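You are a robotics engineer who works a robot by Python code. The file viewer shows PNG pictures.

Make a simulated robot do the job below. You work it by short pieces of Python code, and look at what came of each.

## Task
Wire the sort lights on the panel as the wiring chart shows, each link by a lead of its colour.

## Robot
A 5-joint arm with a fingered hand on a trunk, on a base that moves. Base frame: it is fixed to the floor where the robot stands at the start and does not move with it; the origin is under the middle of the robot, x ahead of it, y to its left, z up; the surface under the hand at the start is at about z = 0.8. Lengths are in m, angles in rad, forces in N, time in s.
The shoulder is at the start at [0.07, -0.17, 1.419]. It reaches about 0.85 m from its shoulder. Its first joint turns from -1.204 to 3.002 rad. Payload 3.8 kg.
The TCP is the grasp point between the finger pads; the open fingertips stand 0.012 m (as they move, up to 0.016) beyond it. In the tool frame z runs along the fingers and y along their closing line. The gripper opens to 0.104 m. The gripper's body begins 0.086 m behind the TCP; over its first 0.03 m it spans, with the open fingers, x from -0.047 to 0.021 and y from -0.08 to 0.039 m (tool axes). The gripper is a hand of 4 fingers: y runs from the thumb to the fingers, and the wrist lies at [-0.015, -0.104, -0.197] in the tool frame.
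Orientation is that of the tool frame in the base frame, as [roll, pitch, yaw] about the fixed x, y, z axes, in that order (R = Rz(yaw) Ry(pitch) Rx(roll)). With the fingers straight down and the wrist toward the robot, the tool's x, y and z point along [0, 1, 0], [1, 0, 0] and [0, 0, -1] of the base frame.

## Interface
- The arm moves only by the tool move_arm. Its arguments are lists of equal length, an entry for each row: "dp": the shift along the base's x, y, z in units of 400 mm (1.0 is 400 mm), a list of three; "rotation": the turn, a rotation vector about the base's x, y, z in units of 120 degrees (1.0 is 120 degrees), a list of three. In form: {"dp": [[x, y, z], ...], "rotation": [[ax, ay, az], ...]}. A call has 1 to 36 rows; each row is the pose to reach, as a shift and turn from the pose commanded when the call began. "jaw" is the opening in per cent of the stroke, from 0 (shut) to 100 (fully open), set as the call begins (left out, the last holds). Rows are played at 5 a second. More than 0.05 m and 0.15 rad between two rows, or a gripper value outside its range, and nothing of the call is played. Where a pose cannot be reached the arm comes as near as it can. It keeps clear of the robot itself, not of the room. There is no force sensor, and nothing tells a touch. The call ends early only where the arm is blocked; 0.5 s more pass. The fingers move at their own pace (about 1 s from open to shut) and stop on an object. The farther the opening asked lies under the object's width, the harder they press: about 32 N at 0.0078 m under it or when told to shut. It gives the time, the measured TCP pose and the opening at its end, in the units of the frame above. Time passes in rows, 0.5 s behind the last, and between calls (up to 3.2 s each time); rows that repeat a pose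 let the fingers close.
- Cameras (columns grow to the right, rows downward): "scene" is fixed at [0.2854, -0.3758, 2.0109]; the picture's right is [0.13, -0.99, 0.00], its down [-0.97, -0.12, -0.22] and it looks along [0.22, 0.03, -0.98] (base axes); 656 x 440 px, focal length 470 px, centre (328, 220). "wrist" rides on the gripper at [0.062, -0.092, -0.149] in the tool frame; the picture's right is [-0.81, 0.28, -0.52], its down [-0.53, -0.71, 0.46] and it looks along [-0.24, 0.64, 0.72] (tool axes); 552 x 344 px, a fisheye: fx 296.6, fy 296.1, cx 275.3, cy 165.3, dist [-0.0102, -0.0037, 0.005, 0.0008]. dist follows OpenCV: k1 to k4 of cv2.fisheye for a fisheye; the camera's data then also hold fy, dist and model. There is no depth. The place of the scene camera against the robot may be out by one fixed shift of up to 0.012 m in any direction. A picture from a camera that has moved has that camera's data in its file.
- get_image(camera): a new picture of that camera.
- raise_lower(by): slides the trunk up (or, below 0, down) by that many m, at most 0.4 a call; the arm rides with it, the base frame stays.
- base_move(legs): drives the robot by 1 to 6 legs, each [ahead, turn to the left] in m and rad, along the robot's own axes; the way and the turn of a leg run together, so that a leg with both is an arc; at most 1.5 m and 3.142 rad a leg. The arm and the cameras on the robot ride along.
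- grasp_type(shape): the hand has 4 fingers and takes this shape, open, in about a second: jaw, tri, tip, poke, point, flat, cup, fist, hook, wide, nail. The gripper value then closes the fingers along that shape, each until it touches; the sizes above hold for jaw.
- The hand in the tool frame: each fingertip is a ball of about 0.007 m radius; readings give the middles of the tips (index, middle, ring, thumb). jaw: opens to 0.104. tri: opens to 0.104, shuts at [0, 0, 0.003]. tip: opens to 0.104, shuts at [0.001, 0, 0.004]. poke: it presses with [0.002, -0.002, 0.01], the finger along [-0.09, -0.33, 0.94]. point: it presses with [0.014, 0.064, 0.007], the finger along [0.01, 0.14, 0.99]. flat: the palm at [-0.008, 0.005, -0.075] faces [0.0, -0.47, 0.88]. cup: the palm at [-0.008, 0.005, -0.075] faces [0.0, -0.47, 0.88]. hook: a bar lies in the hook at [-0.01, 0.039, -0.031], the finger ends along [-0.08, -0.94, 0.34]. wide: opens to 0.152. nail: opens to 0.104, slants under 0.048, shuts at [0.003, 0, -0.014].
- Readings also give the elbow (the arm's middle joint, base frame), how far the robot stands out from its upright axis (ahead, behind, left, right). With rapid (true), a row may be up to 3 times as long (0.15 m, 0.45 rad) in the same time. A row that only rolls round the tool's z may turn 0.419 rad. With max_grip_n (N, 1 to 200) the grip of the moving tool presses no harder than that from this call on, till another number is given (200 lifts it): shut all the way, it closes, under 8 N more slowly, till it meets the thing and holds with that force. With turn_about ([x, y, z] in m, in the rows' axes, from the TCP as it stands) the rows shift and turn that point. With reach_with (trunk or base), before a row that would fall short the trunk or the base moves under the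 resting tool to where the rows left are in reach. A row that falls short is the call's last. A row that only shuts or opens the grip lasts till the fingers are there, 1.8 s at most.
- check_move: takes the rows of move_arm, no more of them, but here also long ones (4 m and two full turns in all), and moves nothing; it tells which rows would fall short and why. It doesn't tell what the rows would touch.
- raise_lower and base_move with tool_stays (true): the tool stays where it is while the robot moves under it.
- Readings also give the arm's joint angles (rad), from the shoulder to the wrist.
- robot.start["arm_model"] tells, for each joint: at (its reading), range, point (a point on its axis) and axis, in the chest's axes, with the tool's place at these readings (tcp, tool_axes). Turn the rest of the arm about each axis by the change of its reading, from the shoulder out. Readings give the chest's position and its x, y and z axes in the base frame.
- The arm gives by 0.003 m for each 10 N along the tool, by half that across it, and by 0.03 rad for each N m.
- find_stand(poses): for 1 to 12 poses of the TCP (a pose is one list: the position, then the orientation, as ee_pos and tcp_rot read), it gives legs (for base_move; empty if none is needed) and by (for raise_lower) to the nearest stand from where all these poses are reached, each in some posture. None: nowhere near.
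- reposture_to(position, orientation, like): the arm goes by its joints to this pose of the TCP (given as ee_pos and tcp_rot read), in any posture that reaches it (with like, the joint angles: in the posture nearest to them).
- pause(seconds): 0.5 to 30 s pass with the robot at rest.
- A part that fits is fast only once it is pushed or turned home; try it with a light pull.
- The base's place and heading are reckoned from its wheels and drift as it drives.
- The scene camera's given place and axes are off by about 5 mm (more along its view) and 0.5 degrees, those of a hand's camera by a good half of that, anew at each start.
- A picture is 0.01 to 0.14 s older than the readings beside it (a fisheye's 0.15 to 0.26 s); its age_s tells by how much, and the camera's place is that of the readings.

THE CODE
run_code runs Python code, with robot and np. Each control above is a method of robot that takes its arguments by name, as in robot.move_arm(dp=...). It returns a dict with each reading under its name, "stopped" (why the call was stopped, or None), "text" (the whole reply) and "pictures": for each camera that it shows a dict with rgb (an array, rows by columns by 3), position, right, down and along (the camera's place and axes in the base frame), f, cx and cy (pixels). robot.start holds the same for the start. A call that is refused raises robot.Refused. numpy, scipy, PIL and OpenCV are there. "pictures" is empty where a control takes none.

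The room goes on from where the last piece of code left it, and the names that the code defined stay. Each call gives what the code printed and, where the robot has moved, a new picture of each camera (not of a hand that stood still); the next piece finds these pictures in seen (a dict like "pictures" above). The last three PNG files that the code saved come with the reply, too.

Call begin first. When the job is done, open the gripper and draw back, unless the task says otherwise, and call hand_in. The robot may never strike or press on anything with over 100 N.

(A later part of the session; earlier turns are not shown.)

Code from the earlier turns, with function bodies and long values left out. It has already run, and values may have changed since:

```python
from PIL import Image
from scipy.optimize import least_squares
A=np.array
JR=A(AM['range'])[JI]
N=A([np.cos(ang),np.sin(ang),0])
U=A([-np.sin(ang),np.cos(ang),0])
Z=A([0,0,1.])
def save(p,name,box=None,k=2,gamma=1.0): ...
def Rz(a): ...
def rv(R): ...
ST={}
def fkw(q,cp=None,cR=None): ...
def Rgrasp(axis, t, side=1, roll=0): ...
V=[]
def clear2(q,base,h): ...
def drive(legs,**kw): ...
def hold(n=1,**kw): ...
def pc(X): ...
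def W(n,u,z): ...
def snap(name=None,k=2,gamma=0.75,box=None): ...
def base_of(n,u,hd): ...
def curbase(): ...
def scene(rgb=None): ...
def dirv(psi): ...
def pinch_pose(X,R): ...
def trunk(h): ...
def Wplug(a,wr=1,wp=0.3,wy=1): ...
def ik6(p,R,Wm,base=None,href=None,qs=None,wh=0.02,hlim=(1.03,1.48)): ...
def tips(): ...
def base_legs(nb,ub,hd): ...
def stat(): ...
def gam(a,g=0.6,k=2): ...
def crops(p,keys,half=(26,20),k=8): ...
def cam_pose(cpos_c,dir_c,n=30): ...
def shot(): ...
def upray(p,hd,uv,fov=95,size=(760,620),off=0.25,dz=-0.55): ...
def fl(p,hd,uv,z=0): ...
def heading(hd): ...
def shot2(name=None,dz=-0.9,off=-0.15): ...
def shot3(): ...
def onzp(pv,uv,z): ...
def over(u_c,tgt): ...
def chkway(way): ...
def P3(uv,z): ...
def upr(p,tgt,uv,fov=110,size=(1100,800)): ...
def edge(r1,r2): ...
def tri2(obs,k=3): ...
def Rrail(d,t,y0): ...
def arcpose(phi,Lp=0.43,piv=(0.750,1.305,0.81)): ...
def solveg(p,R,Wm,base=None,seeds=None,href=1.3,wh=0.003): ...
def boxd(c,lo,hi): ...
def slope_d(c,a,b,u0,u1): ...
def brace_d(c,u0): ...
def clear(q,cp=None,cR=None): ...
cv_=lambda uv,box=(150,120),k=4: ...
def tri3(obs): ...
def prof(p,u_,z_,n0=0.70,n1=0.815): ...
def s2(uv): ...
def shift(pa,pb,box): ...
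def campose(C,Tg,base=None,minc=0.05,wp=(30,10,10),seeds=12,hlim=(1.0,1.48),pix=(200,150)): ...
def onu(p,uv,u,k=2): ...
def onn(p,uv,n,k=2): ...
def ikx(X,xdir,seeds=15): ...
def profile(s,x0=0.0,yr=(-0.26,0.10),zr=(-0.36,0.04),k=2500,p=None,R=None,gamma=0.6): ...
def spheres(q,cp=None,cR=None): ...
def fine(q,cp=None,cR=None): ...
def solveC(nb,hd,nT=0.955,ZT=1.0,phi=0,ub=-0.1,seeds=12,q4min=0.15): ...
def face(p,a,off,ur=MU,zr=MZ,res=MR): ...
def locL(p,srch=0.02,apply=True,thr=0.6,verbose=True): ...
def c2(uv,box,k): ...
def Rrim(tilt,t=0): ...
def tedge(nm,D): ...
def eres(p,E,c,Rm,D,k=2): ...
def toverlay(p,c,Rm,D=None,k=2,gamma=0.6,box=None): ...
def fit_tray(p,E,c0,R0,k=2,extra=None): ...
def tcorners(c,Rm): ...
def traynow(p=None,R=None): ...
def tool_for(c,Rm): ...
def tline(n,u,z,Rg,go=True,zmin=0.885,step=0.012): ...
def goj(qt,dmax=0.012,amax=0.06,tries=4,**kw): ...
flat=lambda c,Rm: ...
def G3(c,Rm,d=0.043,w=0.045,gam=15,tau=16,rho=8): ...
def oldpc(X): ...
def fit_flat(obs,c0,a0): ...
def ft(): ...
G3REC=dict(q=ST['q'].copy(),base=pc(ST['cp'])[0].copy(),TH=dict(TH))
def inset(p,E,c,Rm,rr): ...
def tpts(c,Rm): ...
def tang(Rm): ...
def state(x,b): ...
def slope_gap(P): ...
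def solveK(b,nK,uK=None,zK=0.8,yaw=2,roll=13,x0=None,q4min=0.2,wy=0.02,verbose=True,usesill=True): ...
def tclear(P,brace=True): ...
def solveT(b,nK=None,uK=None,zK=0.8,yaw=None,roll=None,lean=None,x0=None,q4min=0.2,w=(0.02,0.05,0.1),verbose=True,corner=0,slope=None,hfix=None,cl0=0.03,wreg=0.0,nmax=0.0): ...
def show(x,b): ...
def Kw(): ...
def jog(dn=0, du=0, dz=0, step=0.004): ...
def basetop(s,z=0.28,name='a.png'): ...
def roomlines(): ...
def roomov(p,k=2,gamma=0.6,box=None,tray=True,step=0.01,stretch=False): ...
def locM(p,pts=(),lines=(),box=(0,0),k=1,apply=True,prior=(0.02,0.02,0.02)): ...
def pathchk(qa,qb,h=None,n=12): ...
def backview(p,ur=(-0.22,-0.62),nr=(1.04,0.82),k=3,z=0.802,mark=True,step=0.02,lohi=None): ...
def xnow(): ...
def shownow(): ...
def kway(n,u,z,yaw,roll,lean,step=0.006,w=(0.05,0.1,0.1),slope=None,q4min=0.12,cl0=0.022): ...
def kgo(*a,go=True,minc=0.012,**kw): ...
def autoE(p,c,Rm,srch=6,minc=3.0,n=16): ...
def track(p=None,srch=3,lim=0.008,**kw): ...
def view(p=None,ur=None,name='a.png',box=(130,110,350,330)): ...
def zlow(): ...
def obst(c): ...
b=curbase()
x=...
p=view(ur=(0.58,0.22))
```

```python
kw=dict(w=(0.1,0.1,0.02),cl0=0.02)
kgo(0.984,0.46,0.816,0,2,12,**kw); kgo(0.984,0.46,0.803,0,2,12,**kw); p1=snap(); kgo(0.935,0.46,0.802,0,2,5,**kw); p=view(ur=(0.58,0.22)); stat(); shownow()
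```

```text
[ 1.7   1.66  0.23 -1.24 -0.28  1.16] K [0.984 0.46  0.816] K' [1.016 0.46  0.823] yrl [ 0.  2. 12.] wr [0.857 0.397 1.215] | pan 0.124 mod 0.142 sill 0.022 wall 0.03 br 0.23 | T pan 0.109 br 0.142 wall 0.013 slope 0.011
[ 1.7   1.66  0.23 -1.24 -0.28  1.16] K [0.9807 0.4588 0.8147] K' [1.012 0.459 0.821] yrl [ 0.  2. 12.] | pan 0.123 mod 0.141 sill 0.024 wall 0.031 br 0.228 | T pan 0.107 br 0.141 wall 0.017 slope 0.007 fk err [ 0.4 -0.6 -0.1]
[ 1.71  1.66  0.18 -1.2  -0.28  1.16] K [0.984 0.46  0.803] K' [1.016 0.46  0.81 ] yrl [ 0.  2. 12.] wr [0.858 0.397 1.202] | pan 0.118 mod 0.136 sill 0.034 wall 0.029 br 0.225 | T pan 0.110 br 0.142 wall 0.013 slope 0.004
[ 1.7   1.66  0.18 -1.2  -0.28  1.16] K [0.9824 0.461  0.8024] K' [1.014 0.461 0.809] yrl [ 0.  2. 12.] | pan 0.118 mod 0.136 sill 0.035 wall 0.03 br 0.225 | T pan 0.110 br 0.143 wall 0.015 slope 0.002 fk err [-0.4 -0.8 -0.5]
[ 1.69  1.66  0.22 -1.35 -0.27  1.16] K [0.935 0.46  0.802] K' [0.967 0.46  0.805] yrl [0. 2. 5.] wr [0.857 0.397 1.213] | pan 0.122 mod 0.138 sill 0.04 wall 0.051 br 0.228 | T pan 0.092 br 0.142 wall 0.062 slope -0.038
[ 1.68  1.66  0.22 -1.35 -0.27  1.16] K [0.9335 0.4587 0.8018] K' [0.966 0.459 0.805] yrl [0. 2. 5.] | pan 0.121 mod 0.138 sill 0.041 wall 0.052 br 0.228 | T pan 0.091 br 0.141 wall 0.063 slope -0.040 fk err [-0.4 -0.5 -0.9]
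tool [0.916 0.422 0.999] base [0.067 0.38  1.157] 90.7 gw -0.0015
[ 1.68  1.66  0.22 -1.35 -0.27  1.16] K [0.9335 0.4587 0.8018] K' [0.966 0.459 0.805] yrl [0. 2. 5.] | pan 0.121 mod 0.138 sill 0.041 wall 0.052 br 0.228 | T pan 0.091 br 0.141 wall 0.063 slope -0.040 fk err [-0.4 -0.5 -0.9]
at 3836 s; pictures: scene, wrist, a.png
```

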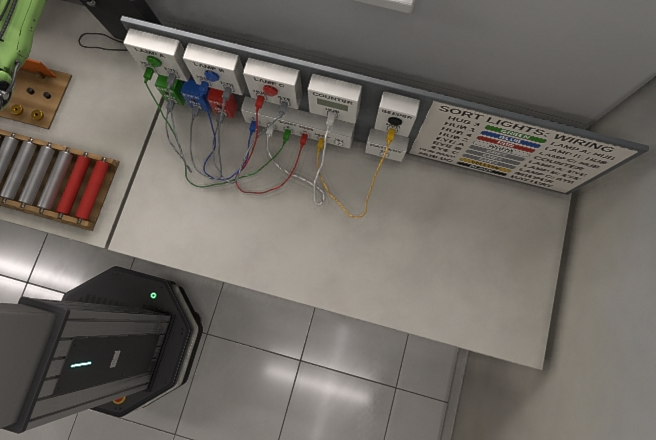

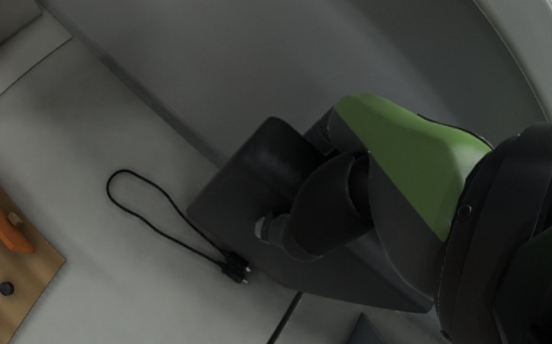

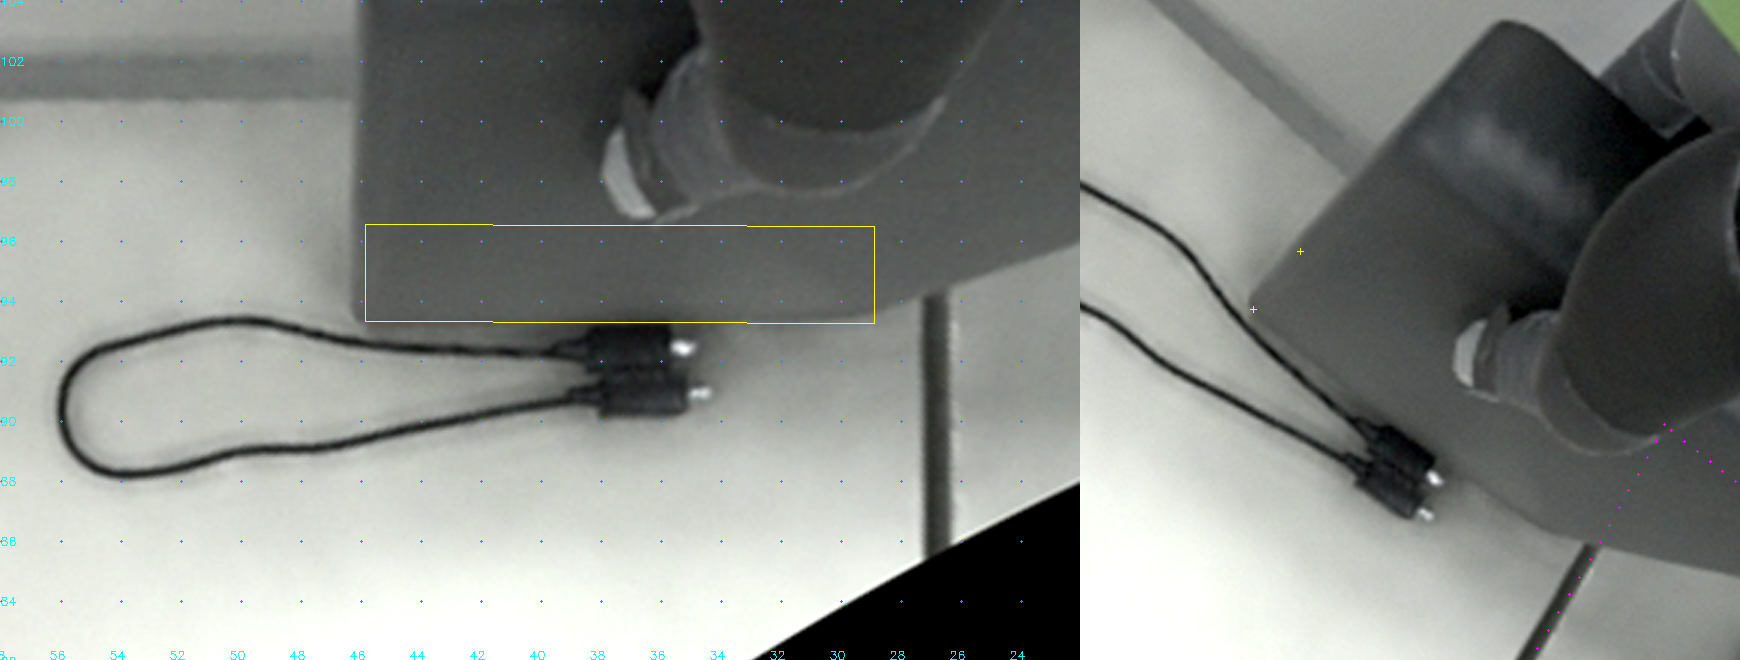

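```python
kgo(0.885,0.46,0.802,0,1,0,**kw); p=track(lim=0.012,srch=5); kgo(0.84,0.46,0.801,0,1,-6,**kw); p=view(ur=(0.58,0.22)); stat(); shownow()
Image.fromarray(backview(p,ur=(0.6,0.2),nr=(0.96,0.72))).save('a.png')
```

```text
[ 1.7   1.67  0.25 -1.49 -0.26  1.16] K [0.885 0.46  0.803] K' [0.917 0.46  0.802] yrl [-0.  1. -1.] wr [0.855 0.39  1.219] | pan 0.114 mod 0.13 sill 0.052 wall 0.069 br 0.221 | T pan 0.064 br 0.142 wall 0.106 slope -0.081
[ 1.7   1.67  0.25 -1.5  -0.26  1.16] K [0.8842 0.4589 0.8034] K' [0.916 0.459 0.803] yrl [-0.  1. -2.] | pan 0.112 mod 0.129 sill 0.052 wall 0.069 br 0.22 | T pan 0.062 br 0.141 wall 0.106 slope -0.081 fk err [ 0.2  0.3 -0.1]
track [16, 15] rms 0.46 turn [-0.2  0.9 -0.7] K(tool) [ 38.8  63.  187.7] moved [ 5.7  0.4 -0.7] pin [-76.5  38.8  -0. ] K [0.8838 0.4646 0.8042]
[ 1.66  1.67  0.25 -1.6  -0.25  1.16] K [0.84  0.46  0.805] K' [0.872 0.46  0.801] yrl [-0.  1. -8.] wr [0.855 0.392 1.223] | pan 0.114 mod 0.13 sill 0.064 wall 0.085 br 0.222 | T pan 0.036 br 0.142 wall 0.125 slope -0.118
[ 1.67  1.67  0.26 -1.61 -0.25  1.16] K [0.8397 0.4604 0.8056] K' [0.872 0.46  0.801] yrl [-0.  1. -8.] | pan 0.112 mod 0.128 sill 0.064 wall 0.086 br 0.22 | T pan 0.037 br 0.143 wall 0.125 slope -0.118 fk err [ 0.4 -0.7 -0.1]
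tool [0.866 0.417 1.001] base [0.068 0.38  1.157] 90.7 gw -0.0015
[ 1.67  1.67  0.26 -1.61 -0.25  1.16] K [0.8397 0.4604 0.8056] K' [0.872 0.46  0.801] yrl [-0.  1. -8.] | pan 0.112 mod 0.128 sill 0.064 wall 0.086 br 0.22 | T pan 0.037 br 0.143 wall 0.125 slope -0.118 fk err [ 0.4 -0.7 -0.1]
at 3840 s; pictures: scene, wrist, a.png
```

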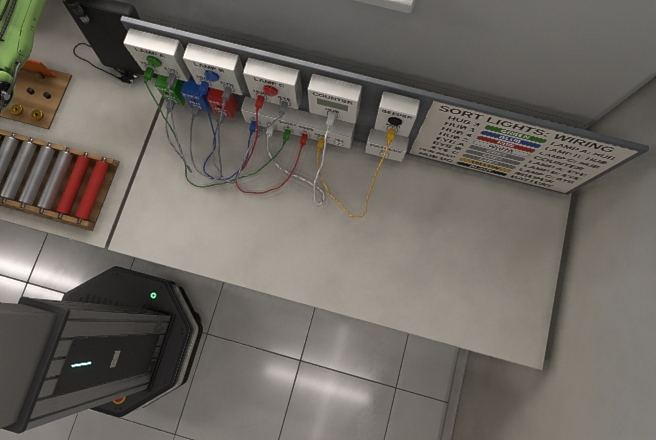

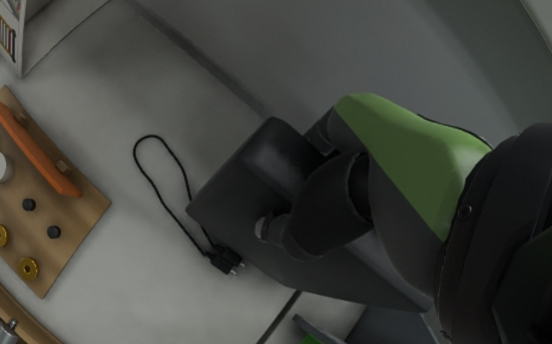

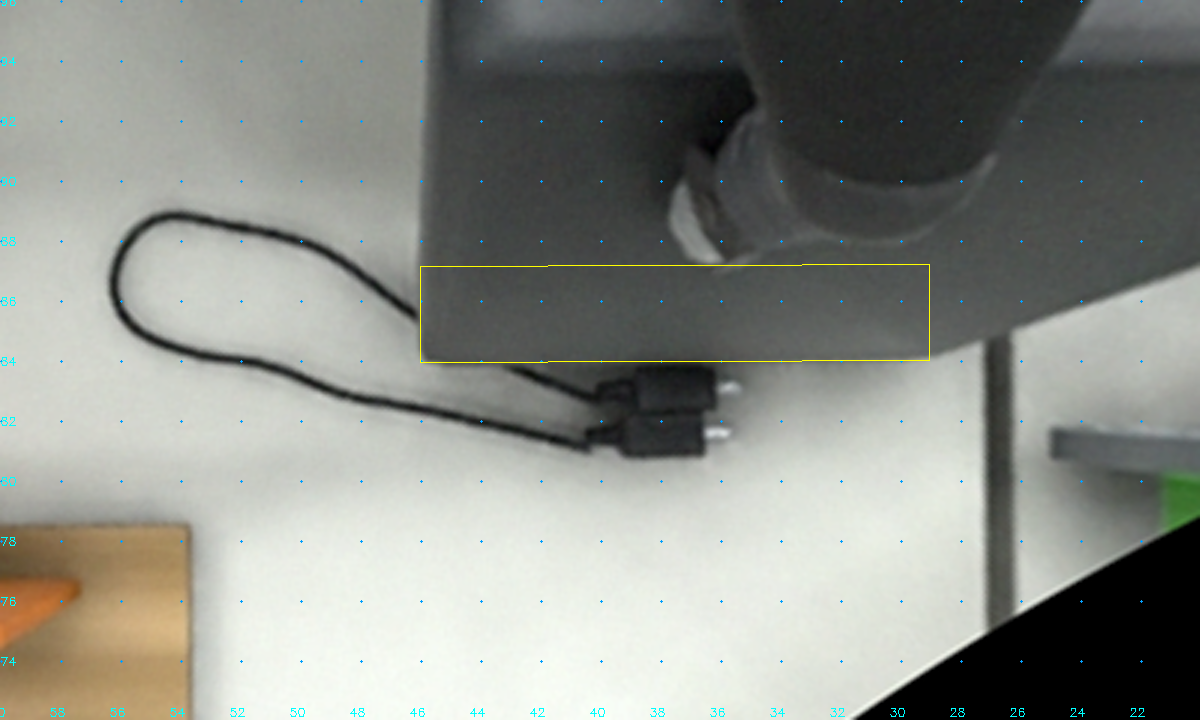

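```python
kgo(0.845,0.46,0.83,0,1,-7,**kw); p=track(lim=0.012,srch=5); view(p,ur=(0.58,0.22))
for h in (1.2,1.25,1.3,1.35,1.4,1.44): print(h,pathchk(ST['q'],ST['q'],h=h,n=1))
QC=A([1.57,0.9,0.9,-1.85,0.1]); print(pathchk(ST['q'],QC,h=1.44)); show(np.r_[QC,1.44],curbase())
```

```text
[ 1.66  1.67  0.35 -1.68 -0.24  1.16] K [0.845 0.46  0.833] K' [0.877 0.46  0.83 ] yrl [ 0.  1. -6.] wr [0.85  0.392 1.251] | pan 0.122 mod 0.14 sill 0.05 wall 0.087 br 0.229 | T pan 0.038 br 0.142 wall 0.126 slope -0.099
[ 1.67  1.67  0.35 -1.68 -0.25  1.16] K [0.8437 0.4617 0.8337] K' [0.876 0.462 0.83 ] yrl [-0.  1. -6.] | pan 0.121 mod 0.139 sill 0.051 wall 0.088 br 0.228 | T pan 0.039 br 0.144 wall 0.126 slope -0.100 fk err [-0.4 -1.3  0.1]
track [15, 14] rms 0.39 turn [ 0.1  0.5 -0.2] K(tool) [ 40.7  62.3 187.5] moved [ 1.9 -0.6 -0.2] pin [-76.5  38.7   0. ] K [0.8429 0.4634 0.8342]
1.2 {'sill': 0.034, 'Tpanel': 0.039, 'Tmods': 0.052, 'Tz': 0.071}
1.25 {'sill': 0.033, 'Tpanel': 0.039, 'Tmods': 0.052, 'Tsill': 0.071}
1.3 {'sill': 0.044, 'Tpanel': 0.039, 'Tmods': 0.052, 'Tsill': 0.074}
1.35 {'sill': 0.067, 'Tpanel': 0.039, 'Tmods': 0.052}
1.4 {'Tpanel': 0.039, 'Tmods': 0.052}
1.44 {'Tpanel': 0.039, 'Tmods': 0.053}
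{'Tpanel': 0.039, 'Tmods': 0.053, 'Tsill': 0.052}
[ 1.57  0.9   0.9  -1.85  0.1   1.44] K [0.737 0.946 1.288] K' [0.766 0.958 1.296] yrl [-25.  -4.  14.] wr [0.653 0.793 1.673] | pan 0.57 mod 0.542 sill 0.378 wall 0.248 br 0.656 | T pan 0.559 br 0.668 wall 0.190 slope 0.042
at 3841 s; pictures: scene, wrist, a.png
```

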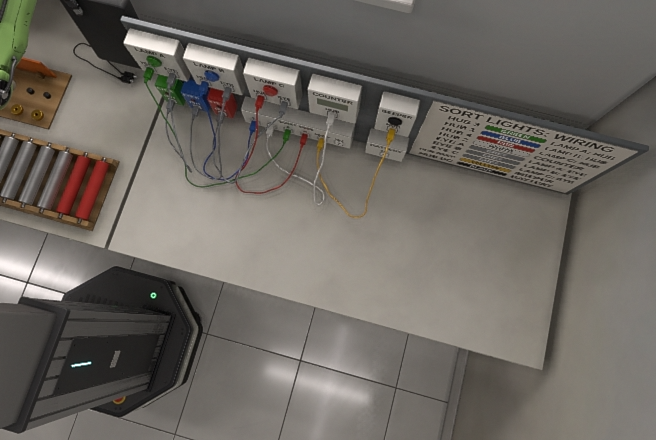

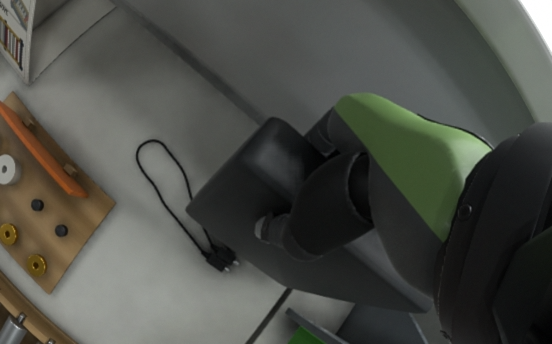

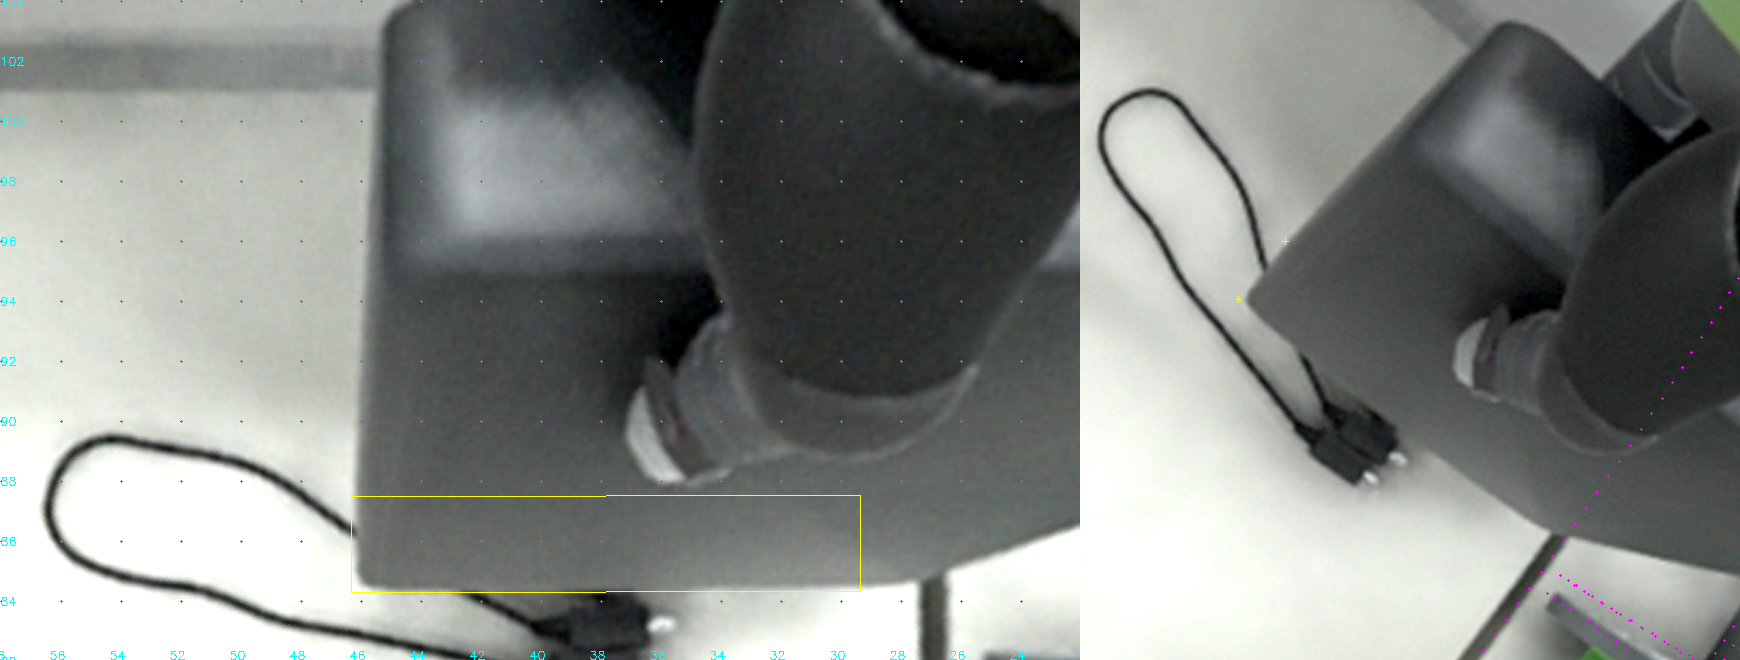

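```python
import time
def scanpick(n,u,psi,ts=(0,15,30),hds=(0,20,40,60,75,90),nb=0.06,dus=np.arange(-0.45,0.46,0.05),top_=8,z=0.807):
    L=[]
    for t in ts:
        a=dirv(np.radians(psi)); R=Rgrasp(a,np.radians(t)); p_,_=pinch_pose(W(n,u,z),R)
        for hd in hds:
            for du in dus:
                b=base_of(nb,u+du,np.radians(hd))
                for qs in (A([1.3,1.4,0.5,-1.2,0.1]),A([0.4,1.0,0.8,-1.0,1.2])):
                    h,q,B,ep,er=ik6(p_,R,Wplug(a,1,0.5,1),base=b,href=1.15,qs=qs,wh=0.003,hlim=(0.95,1.48))
                    if ep>0.002 or np.abs(er).max()>6 or q[2]<0.25: continue
                    c=clear2(q,b,h); mg=min((q-JR[:,0]).min(),(JR[:,1]-q).min(),q[2]-0.1)
                    L.append((np.linalg.norm(er)+0.3/mg+0.05/max(0.005,c[1]),t,hd,round(u+du,3),round(h,3),np.round(q,2),np.round(er,1),np.round(c,3),np.round(pc(fkw(q,A([b[0],b[1],h]),Rz(b[2]))[2][2:4]),2).tolist())); break
    L.sort(key=lambda l:l[0]); print(len(L))
    for l in L[:top_]: print(round(l[0],2),*l[1:])
    return L
t0=time.time(); L=scanpick(0.823,0.378,90,ts=(0,20),hds=(20,45,70,90),dus=np.arange(-0.4,0.41,0.08)); print(time.time()-t0)
```

```text
26
1.12 0 70 0.058 1.231 [ 0.7   0.65  0.73 -1.09  0.88] [-0.  0. -0.] [0.    0.078 0.98  0.   ] [[0.5, 0.18, 1.04], [0.72, 0.36, 1.01]]
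1.21 0 45 0.298 1.347 [ 0.6   0.44  0.63 -0.73  0.63] [-0.  0. -0.] [0.    0.078 1.065 0.   ] [[0.47, 0.27, 1.11], [0.72, 0.36, 1.01]]
2.13 0 45 0.218 1.071 [ 0.82  0.45  1.27 -1.56  0.54] [ 0.1 -0.8  0.1] [0.    0.075 1.016 0.   ] [[0.51, 0.22, 0.88], [0.72, 0.36, 1.01]]
2.22 0 90 0.538 1.306 [-0.96  0.92  0.37  0.34  2.28] [ 0. -0.  0.] [0.    0.078 1.173 0.   ] [[0.5, 0.46, 1.16], [0.72, 0.36, 1.01]]
2.48 20 45 0.058 1.06 [ 1.01  0.25  0.95 -1.25  0.74] [ 0. -0.  0.] [0.    0.025 0.937 0.   ] [[0.5, 0.14, 0.91], [0.72, 0.3, 0.99]]
2.52 0 70 0.138 1.351 [ 0.67  0.64  0.26 -0.6   0.9 ] [ 0.  0. -0.] [0.    0.078 1.057 0.   ] [[0.5, 0.26, 1.16], [0.72, 0.36, 1.01]]
2.67 20 90 0.298 1.346 [-0.71  1.    0.65  0.12  2.39] [0. 0. 0.] [0.    0.025 1.07  0.   ] [[0.51, 0.27, 1.19], [0.72, 0.3, 0.99]]
2.72 20 70 0.538 1.292 [-0.74  1.1   0.54  0.47  2.23] [ 0. -0.  0.] [0.    0.025 1.105 0.   ] [[0.5, 0.37, 1.16], [0.72, 0.3, 0.99]]
17.756543397903442
at 3841 s; pictures: none, as the robot has not moved
```

```python
trunk(1.30); trunk(1.44); shownow(); print(pathchk(ST['q'],QC)); 
QC2=A([1.57,1.1,1.0,-1.85,0.0]); show(np.r_[QC2,1.44],curbase()); print(pathchk(ST['q'],QC2))
ok=goj(QC2,dmax=0.015); print(ok); p=snap(); shownow(); stat(); print(ST['r']['text'])
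```

```text
[ 1.67  1.67  0.35 -1.68 -0.25  1.44] K [0.8441 0.4627 1.1143] K' [0.876 0.463 1.111] yrl [-0.  0. -7.] | pan 0.239 mod 0.258 sill 0.137 wall 0.087 br 0.331 | T pan 0.040 br 0.146 wall 0.125 slope 0.045 fk err [-0.6 -0.1 -0.6]
{'Tpanel': 0.04, 'Tmods': 0.054, 'Tsill': 0.05}
[ 1.57  1.1   1.   -1.85  0.    1.44] K [0.842 0.834 1.321] K' [0.87  0.843 1.332] yrl [-18.  -2.  21.] wr [0.695 0.694 1.692] | pan 0.517 mod 0.499 sill 0.356 wall 0.179 br 0.607 | T pan 0.465 br 0.572 wall 0.104 slope 0.149
{'Tpanel': 0.04, 'Tmods': 0.054, 'Tsill': 0.04, 'Twall': 0.079}
True
[ 1.57  1.1   0.99 -1.85  0.    1.44] K [0.8402 0.8344 1.3165] K' [0.869 0.844 1.328] yrl [-18.  -2.  20.] | pan 0.517 mod 0.498 sill 0.352 wall 0.18 br 0.607 | T pan 0.463 br 0.570 wall 0.105 slope 0.145 fk err [-1.   1.   0.4]
tool [0.793 0.763 1.499] base [0.068 0.381 1.438] 90.7 gw -0.0016
time_s: 3852.7
ee_pos: [0.8726, 0.7445, 1.4992]
tcp_rot: [3.074, -0.003, 2.008]
grip_width: 0.0029
shape: jaw
fingertips: [[0.0061, 0.0071, 0.0019], [-0.0108, 0.0058, 0.0041], [-0.0269, 0.003, -0.001], [0.0012, -0.0063, 0.0019]]
joint angles: [1.574, 1.098, 0.0, 0.993, 0.0, -1.85, 0.0]
elbow: [0.6061, 0.6024, 1.4681]
joints allow a turn about the tool's z of: [0.0, 0.0]
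trunk travel left (down, up): [-0.891, 0.049]
robot x, y, heading: [0.1286, 0.3995, 1.536]
stands out: [0.408, 0.272, 0.309, 0.783]
chest position: [0.1293, 0.3992, 1.4378]
chest axes: [[0.0364, 0.9993, -0.0002], [-0.9993, 0.0364, 0.0007], [0.0008, 0.0002, 1.0]]
at 3853 s; pictures: scene, wrist
```

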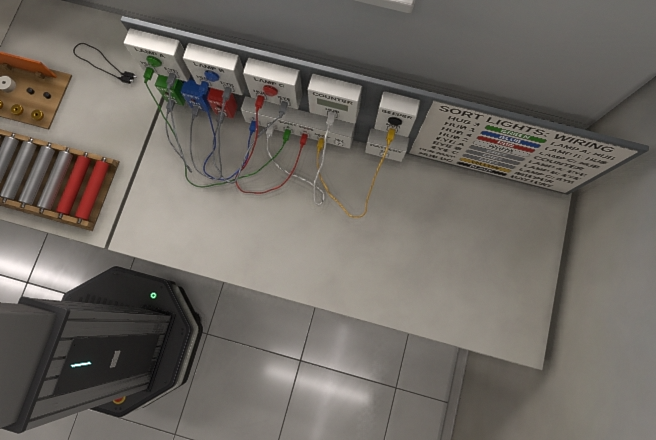

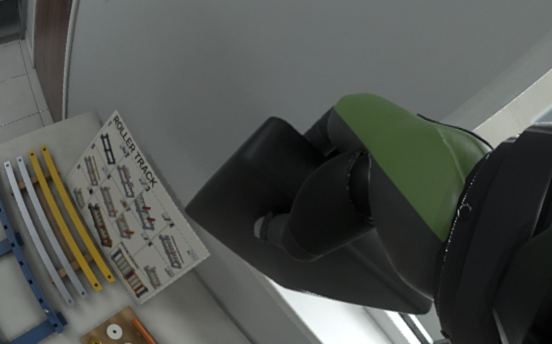

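```python
b0=base_of(-0.4466,0.2125,np.radians(20)); a,B,_=fkw(G3REC['q'],A([b0[0],b0[1],0.901]),Rz(b0[2])); c_=a+B@G3REC['TH']['c']; print(pc(c_),np.round(np.stack([N,U,Z])@B@G3REC['TH']['R'],3))
def solveflat(n,u,z,yaw,x0=None,hd=None,hmin=0.9,base=None):
    Rm=Rz(np.radians(yaw))@np.stack([N,U,Z],1); p_,R_=tool_for(W(n,u,z),Rm)
    def ff(x):
        b=base_of(x[6],x[7],x[8]) if base is None else base; a,B,pts=fkw(x[:5],A([b[0],b[1],x[5]]),Rz(b[2]))
        return np.r_[100*(a-p_),20*rv(B@R_.T),0.05*(x[:5]-G3REC['q']),0.5*(x[5]-0.93),0 if hd is None else 3*(x[8]-np.radians(hd))]
    x0=np.r_[G3REC['q'],0.92,-0.4466,0.2125,np.radians(20)] if x0 is None else x0
    lo=np.r_[JR[:,0]+0.08,hmin,-0.62,-1,-2]; hi=np.r_[JR[:,1]-0.08,1.48,0.06,1,2]; o=least_squares(ff,x0,bounds=(lo,hi)); x=o.x
    b=base_of(x[6],x[7],x[8]) if base is None else base; cp=A([b[0],b[1],x[5]]); print(np.round(x[:8],3),round(np.degrees(x[8]),1),'err',np.round(o.fun[:3]*10,1),np.round(np.degrees(o.fun[3:6]/20),1),fine(x[:5],cp,Rz(b[2]))['bench'],np.round(pc(fkw(x[:5],cp,Rz(b[2]))[2][2:4]),2).tolist()); return x
for yaw in (0,-8,-15): x=solveflat(0.406,0.05,0.80,yaw)
```

```text
[[0.4063 0.0667 0.8026]] [[ 1.     0.016  0.001]
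 [-0.016  1.     0.001]
 [-0.001 -0.002  1.   ]]
[ 0.351  0.579  1.631 -0.059  0.415  0.927 -0.384  0.384] 4.7 err [-0. -0.  0.] [ 0.  0. -0.] 0.022 [[-0.16, 0.05, 0.67], [0.11, 0.06, 0.76]]
[ 0.351  0.579  1.631 -0.059  0.415  0.927 -0.329  0.49 ] -3.3 err [-0.  0.  0.] [0. 0. 0.] 0.017 [[-0.15, 0.12, 0.67], [0.12, 0.1, 0.76]]
[ 0.351  0.579  1.631 -0.059  0.415  0.927 -0.27   0.577] -10.3 err [-0.  0.  0.] [0. 0. 0.] 0.01 [[-0.14, 0.19, 0.67], [0.12, 0.14, 0.76]]
at 3853 s; pictures: none, as the robot has not moved
```

```python
def radius(q,h=1.44):
    b=curbase(); cp,cR,a,B,pts,c,Rm=state(np.r_[q,h],b); P=tpts(c,Rm); cc,r=spheres(q,cp,cR); o=pc(cp)[0,:2]
    return np.round([np.linalg.norm(P[:,:2]-o,axis=1).max(),np.linalg.norm(P[:,:2]-o,axis=1).min(),(np.linalg.norm(cc[:,:2]-o,axis=1)+r).max(),P[:,2].min(),(cc[:,2]-r).min()],3)
for q in [QC2,QC,A([1.3,0.9,1.2,-1.85,0.1]),A([1.3,0.8,1.3,-1.9,0.1]),A([1.2,0.9,1.4,-1.9,0.1])]:
    print(q,radius(q),np.round(tang(state(np.r_[q,1.44],curbase())[6])),pathchk(ST['q'],q))
```

```text
[ 1.57  1.1   1.   -1.85  0.  ] [0.926 0.794 0.868 1.316 1.385] [-18.  -2.  21.] {}
[ 1.57  0.9   0.9  -1.85  0.1 ] [0.907 0.79  0.869 1.276 1.385] [-25.  -4.  14.] {}
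[ 1.3   0.9   1.2  -1.85  0.1 ] [0.926 0.781 0.86  1.268 1.358] [-30.   6.  24.] {}
[ 1.3  0.8  1.3 -1.9  0.1] [0.911 0.764 0.84  1.281 1.352] [-35.   5.  26.] {}
[ 1.2  0.9  1.4 -1.9  0.1] [0.919 0.758 0.836 1.283 1.337] [-34.   9.  29.] {}
at 3853 s; pictures: none, as the robot has not moved
```

```python
goj(QC,dmax=0.015); r=drive([[-0.15,-0.6]]); stat(); shownow()
cb,tb,legs=base_legs(-0.384,0.384,4.7); print(np.round(legs,2))
```

```text
tool [0.841 0.273 1.472] base [0.027 0.24  1.439] 56.1 gw -0.0013
[ 1.57  0.9   0.89 -1.85  0.1   1.44] K [0.8973 0.3246 1.2849] K' [0.928 0.319 1.293] yrl [10. -4. 14.] | pan 0.338 mod 0.352 sill 0.305 wall 0.133 br 0.382 | T pan 0.153 br 0.177 wall 0.101 slope 0.149 fk err [1.7 0.3 0.3]
[[ 0.   -1.32]
 [-0.44  0.  ]
 [ 0.    0.42]]
at 3858 s; pictures: scene, wrist
```

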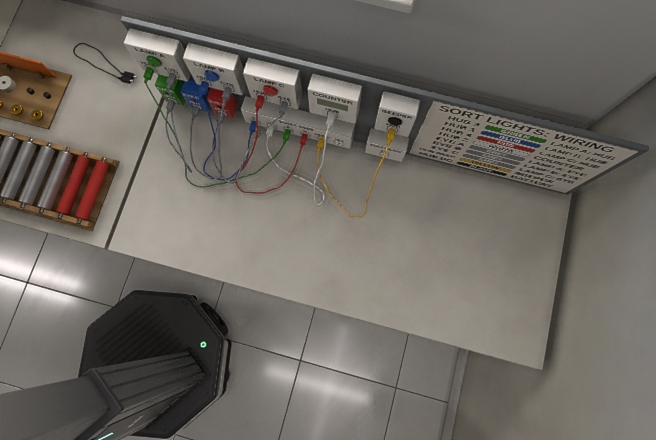

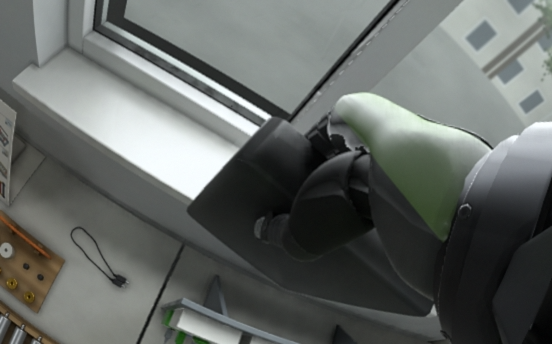

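```python
r=drive([[float(a),float(b_)] for a,b_ in legs]); stat(); shownow()
QF=A([0.351,0.579,1.631,-0.059,0.415]); print(pathchk(ST['q'],QF,h=1.44,n=25))
for s in np.linspace(0,1,6):
    q=ST['q']+(QF-ST['q'])*s; cp,cR,a,B,pts,c,Rm=state(np.r_[q,1.44],curbase()); print(np.round(pc(c)[0],2),np.round(np.stack([N,U,Z])@Rm[:,2],2),np.round(np.stack([N,U,Z])@Rm[:,0],2))
p=snap('a.png')
```

```text
tool [ 0.149 -0.235  1.473] base [-0.379  0.389  1.438] 4.2 gw -0.0023
[ 1.58  0.9   0.89 -1.85  0.1   1.44] K [ 0.2252 -0.2474  1.2869] K' [ 0.24  -0.275  1.295] yrl [62. -4. 14.] | pan 0.737 mod 0.68 sill 0.853 wall 0.843 br 0.76 | T pan 0.605 br 0.622 wall 0.789 slope -0.530 fk err [ 0.7  1.6 -0.8]
{}
[ 0.13 -0.27  1.4 ] [ 0.45 -0.86  0.24] [ 0.18 -0.18 -0.97]
[ 0.23 -0.29  1.39] [ 0.44 -0.69  0.57] [ 0.34 -0.47 -0.82]
[ 0.33 -0.27  1.39] [ 0.41 -0.43  0.8 ] [ 0.54 -0.59 -0.6 ]
[ 0.4  -0.19  1.37] [ 0.33 -0.19  0.93] [ 0.77 -0.52 -0.37]
[ 0.43 -0.08  1.34] [ 0.18 -0.03  0.98] [ 0.94 -0.3  -0.18]
[0.41 0.05 1.31] [0. 0. 1.] [ 1.   -0.01 -0.  ]
at 3866 s; pictures: scene, wrist, a.png
```

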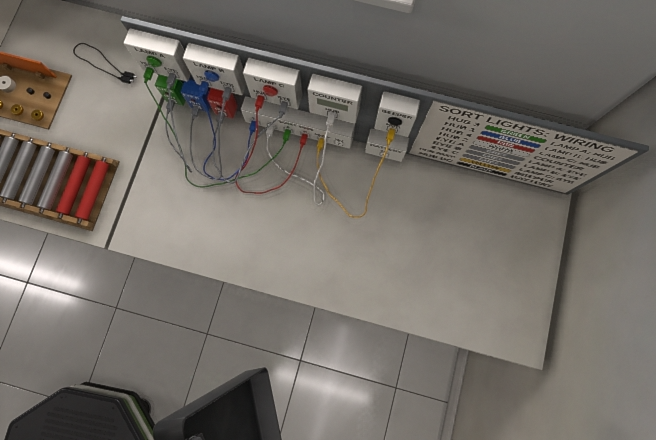

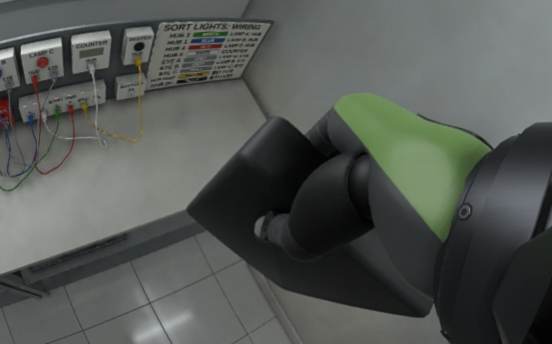

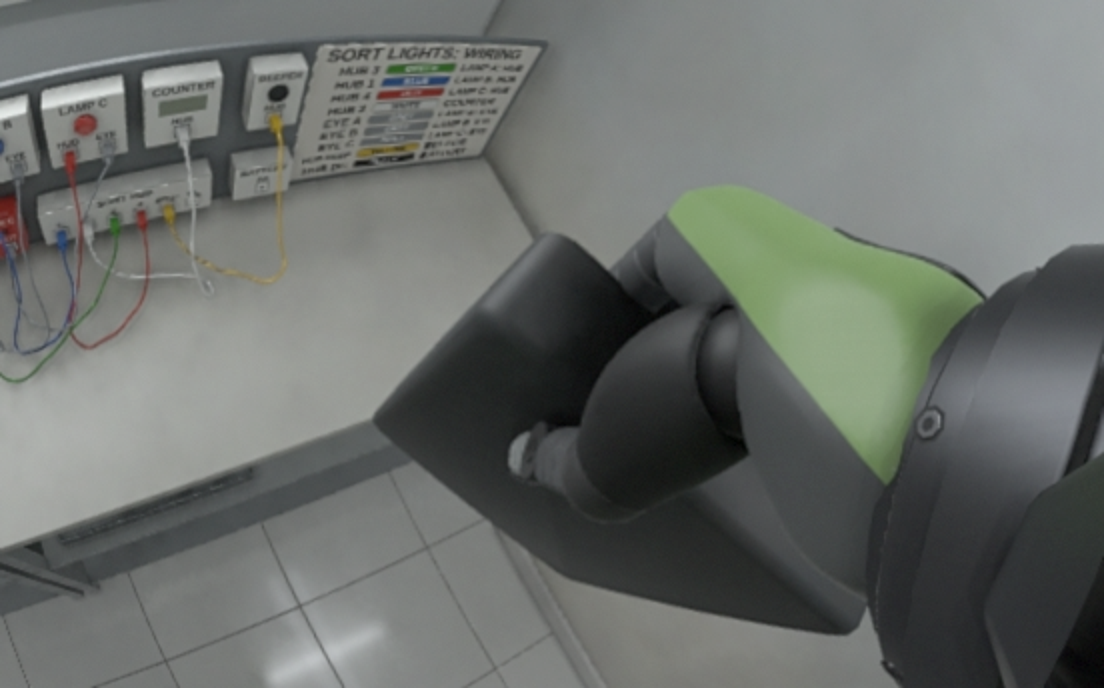

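```python
x=locL(p,apply=False); p=track(p,lim=0.012,srch=5)
trunk(1.12); print(pathchk(ST['q'],QF,n=25)); ok=goj(QF,dmax=0.012,amax=0.05); print(ok); hold(2); p=track(lim=0.02,srch=6); stat(); c,Rm=traynow(); print(np.round(pc(tcorners(c,Rm))[:4],3)); save(toverlay(p,c,Rm),'a.png',k=1); 
sc=scene(); save(toverlay(sc,c,Rm,box=(100,150,420,400),k=3),'b.png',k=1)
```

```text
locL n 11 shift mm [-7.6 -5.8  0.1] yaw 0.1 rms 0.14 sig [1.7 1.3 0.9 4.2]
track [16, 16] rms 0.08 turn [0.2 0.2 1.5] K(tool) [ 39.2  62.7 187.6] moved [-1.5  0.4  0.1] pin [-76.6  39.4  -0. ] K [ 0.2242 -0.2486  1.2867]
{}
True
track [16, 14] rms 0.83 turn [1.1 1.8 0.1] K(tool) [ 43.7  58.9 187.5] moved [ 4.5 -3.9 -0.2] pin [-76.5  40.6   0. ] K [0.5271 0.1333 0.991 ]
tool [0.331 0.087 0.995] base [-0.381  0.388  1.122] 4.2 gw -0.0018
[[ 0.527  0.133  0.991]
 [ 0.529 -0.036  0.985]
 [ 0.287  0.13   0.998]
 [ 0.289 -0.039  0.992]]
at 3883 s; pictures: scene, wrist, a.png, b.png
```

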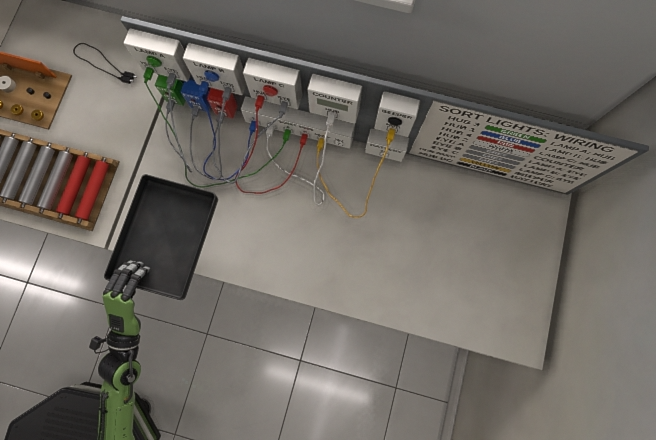

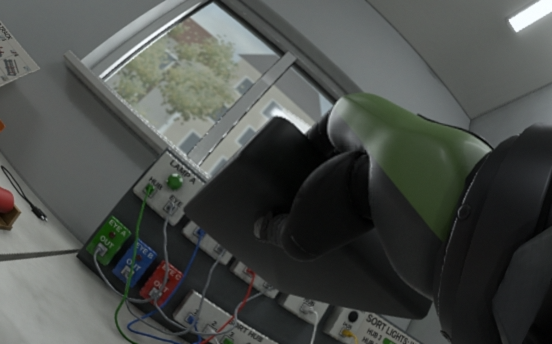

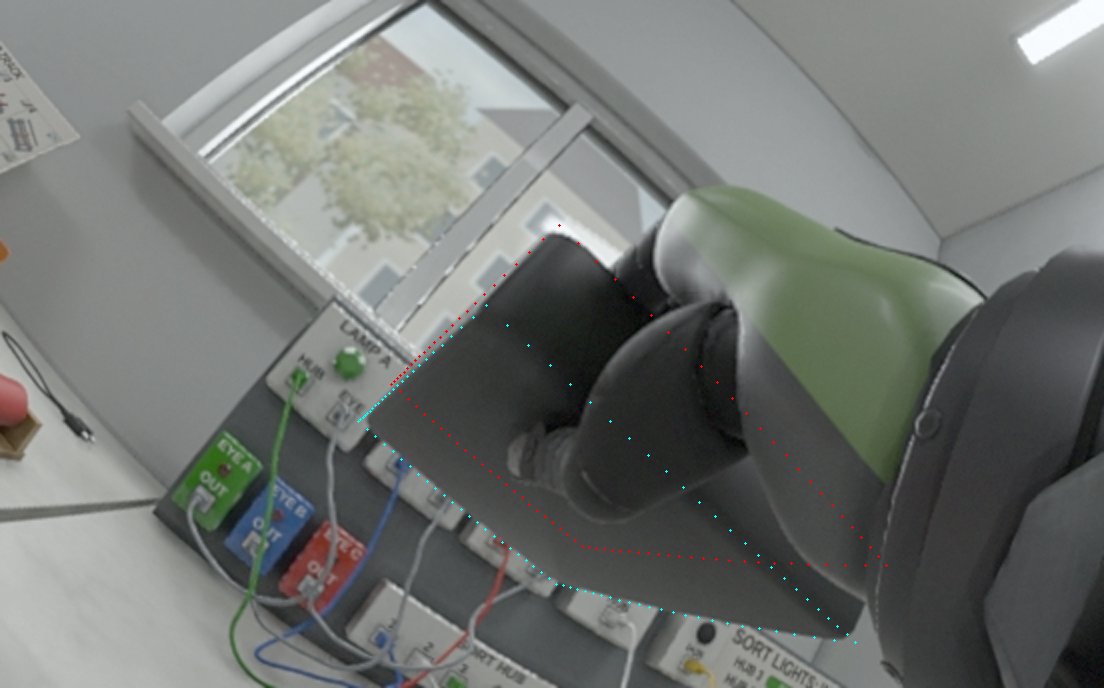

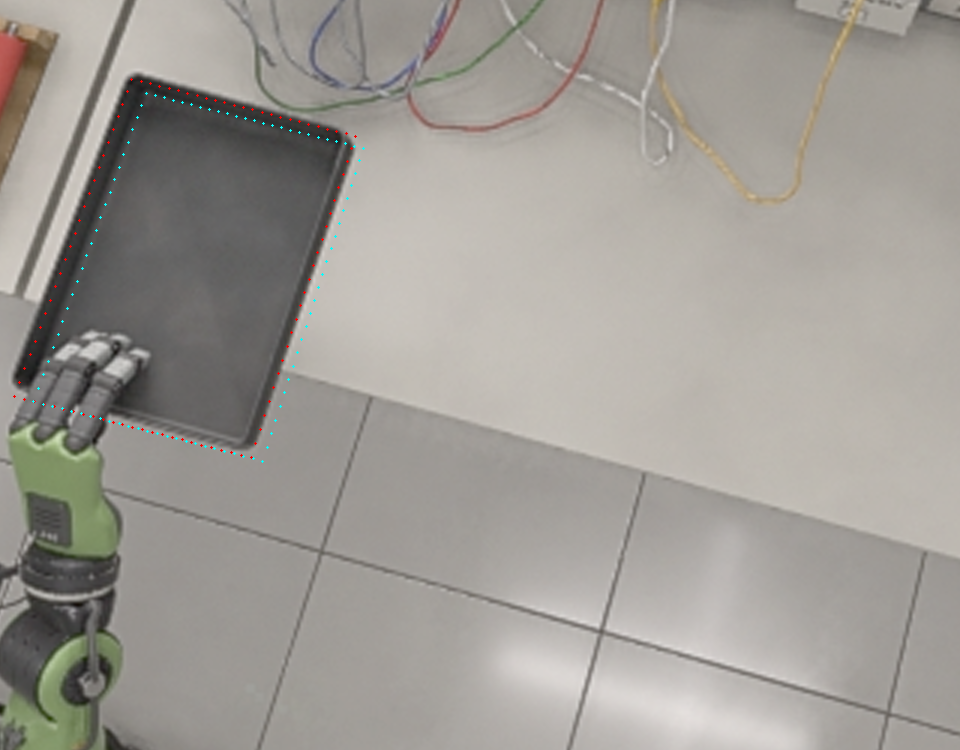

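```python
x=locL(V[-2] if False else [v for v in V[-3:] if abs(v['tp'][2]-1.473)<0.01][0],apply=True); stat()
c,Rm=traynow(); print(np.round(pc(c),4))
Rm1=np.stack([N,U,Z],1); c1=W(0.408,pc(c)[0,1],0.995); p_,R_=tool_for(c1,Rm1)
h,q,B,ep,er=ik6(p_,R_,np.stack([N,U,0.2*Z]),href=ST['cp'][2],wh=5,hlim=(0.85,1.48)); print(h,q,ep,er)
print(goj(q,dmax=0.005,amax=0.02)); c,Rm=traynow(); print(np.round(pc(tcorners(c,Rm))[:4],3))
trunk(ST['cp'][2]-(pc(tcorners(c,Rm))[:4,2].min()-0.82)); p=track(lim=0.01,srch=4); stat(); c,Rm=traynow(); print(np.round(pc(tcorners(c,Rm))[:4],3)); save(roomov(p),'a.png',k=1); print(fine(ST['q']))
```

```text
locL n 11 shift mm [-7.6 -5.8  0.1] yaw 0.1 rms 0.14 sig [1.7 1.3 0.9 4.2]
tool [0.34  0.093 0.995] base [-0.372  0.396  1.122] 4.1 gw -0.0018
[[0.4164 0.0534 0.9913]]
1.1223707709213318 [ 0.3326  0.5932  1.6322 -0.0082  0.399 ] 1.1551662935131093e-06 [-0.0283  0.0444  1.5382]
True
[[ 0.527  0.144  0.994]
 [ 0.532 -0.026  0.994]
 [ 0.288  0.138  0.995]
 [ 0.292 -0.032  0.995]]
track [16, 14] rms 0.46 turn [-0.8 -1.6  0.5] K(tool) [ 38.1  62.  187.7] moved [-5.5  3.1  0.2] pin [-76.5  40.5   0. ] K [0.5286 0.1379 0.8245]
tool [0.332 0.093 0.821] base [-0.371  0.397  0.948] 4.1 gw -0.0019
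[[ 0.529  0.138  0.825]
 [ 0.529 -0.032  0.824]
 [ 0.289  0.138  0.82 ]
 [ 0.289 -0.032  0.82 ]]
{'panel': 0.48, 'mods': 0.405, 'sill': 0.698, 'wall': 0.689, 'rwall': 0.847, 'brace': 0.549, 'bench': 0.023}
at 3887 s; pictures: scene, wrist, a.png
```

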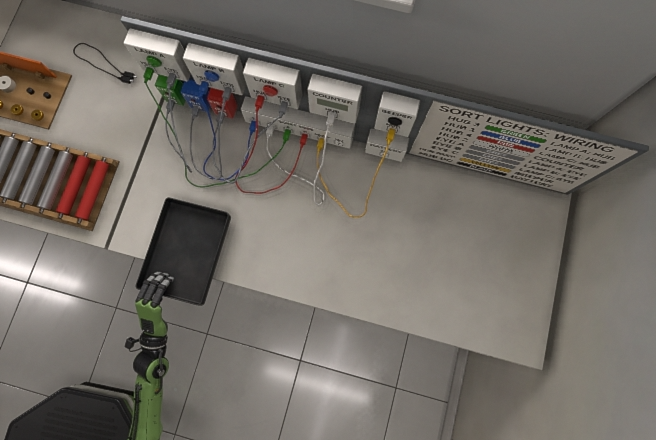

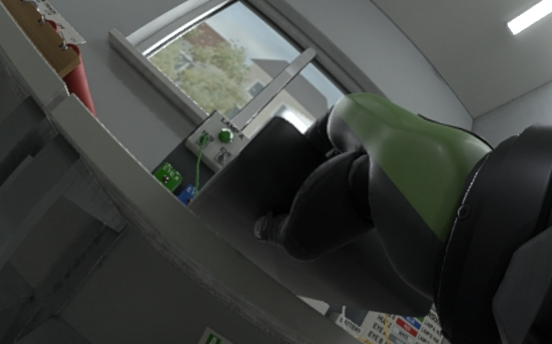

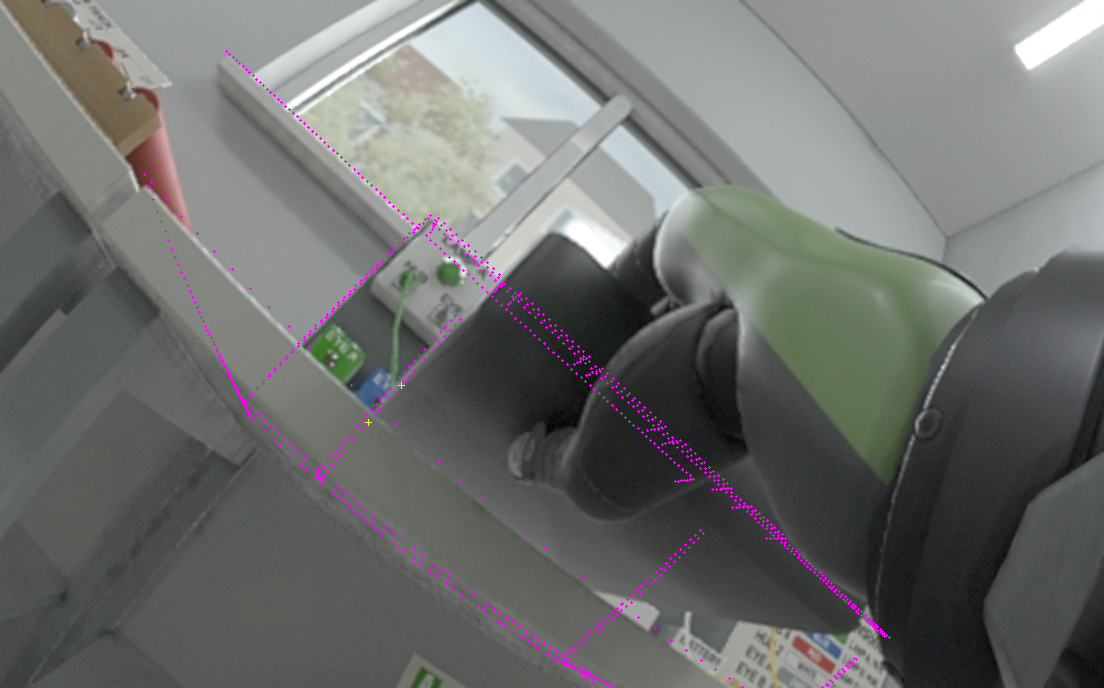

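```python
trunk(ST['cp'][2]-0.015); c,Rm=traynow(); print(np.round(pc(tcorners(c,Rm))[:4],3))
trunk(ST['cp'][2]-(pc(c+Rm@A([-0.04,0,0]))[0,2]-0.7995)); hold(2); c,Rm=traynow(); print(np.round(pc(tcorners(c,Rm))[:4],3)); TRAYF=(pc(c)[0].copy(),np.stack([N,U,Z])@Rm)
hold(3,jaw=12,max_grip_n=40); hold(3,jaw=40); hold(3,jaw=85); print(np.round(pc(tips()),3)); p=snap('a.png')
```

```text
[[ 0.528  0.139  0.81 ]
 [ 0.528 -0.031  0.809]
 [ 0.288  0.139  0.806]
 [ 0.289 -0.031  0.805]]
[[ 0.527  0.139  0.806]
 [ 0.528 -0.03   0.806]
 [ 0.287  0.138  0.801]
 [ 0.288 -0.031  0.801]]
[[0.347 0.109 0.844]
 [0.348 0.092 0.848]
 [0.344 0.076 0.852]
 [0.321 0.083 0.747]]
at 3893 s; pictures: scene, wrist, a.png
```

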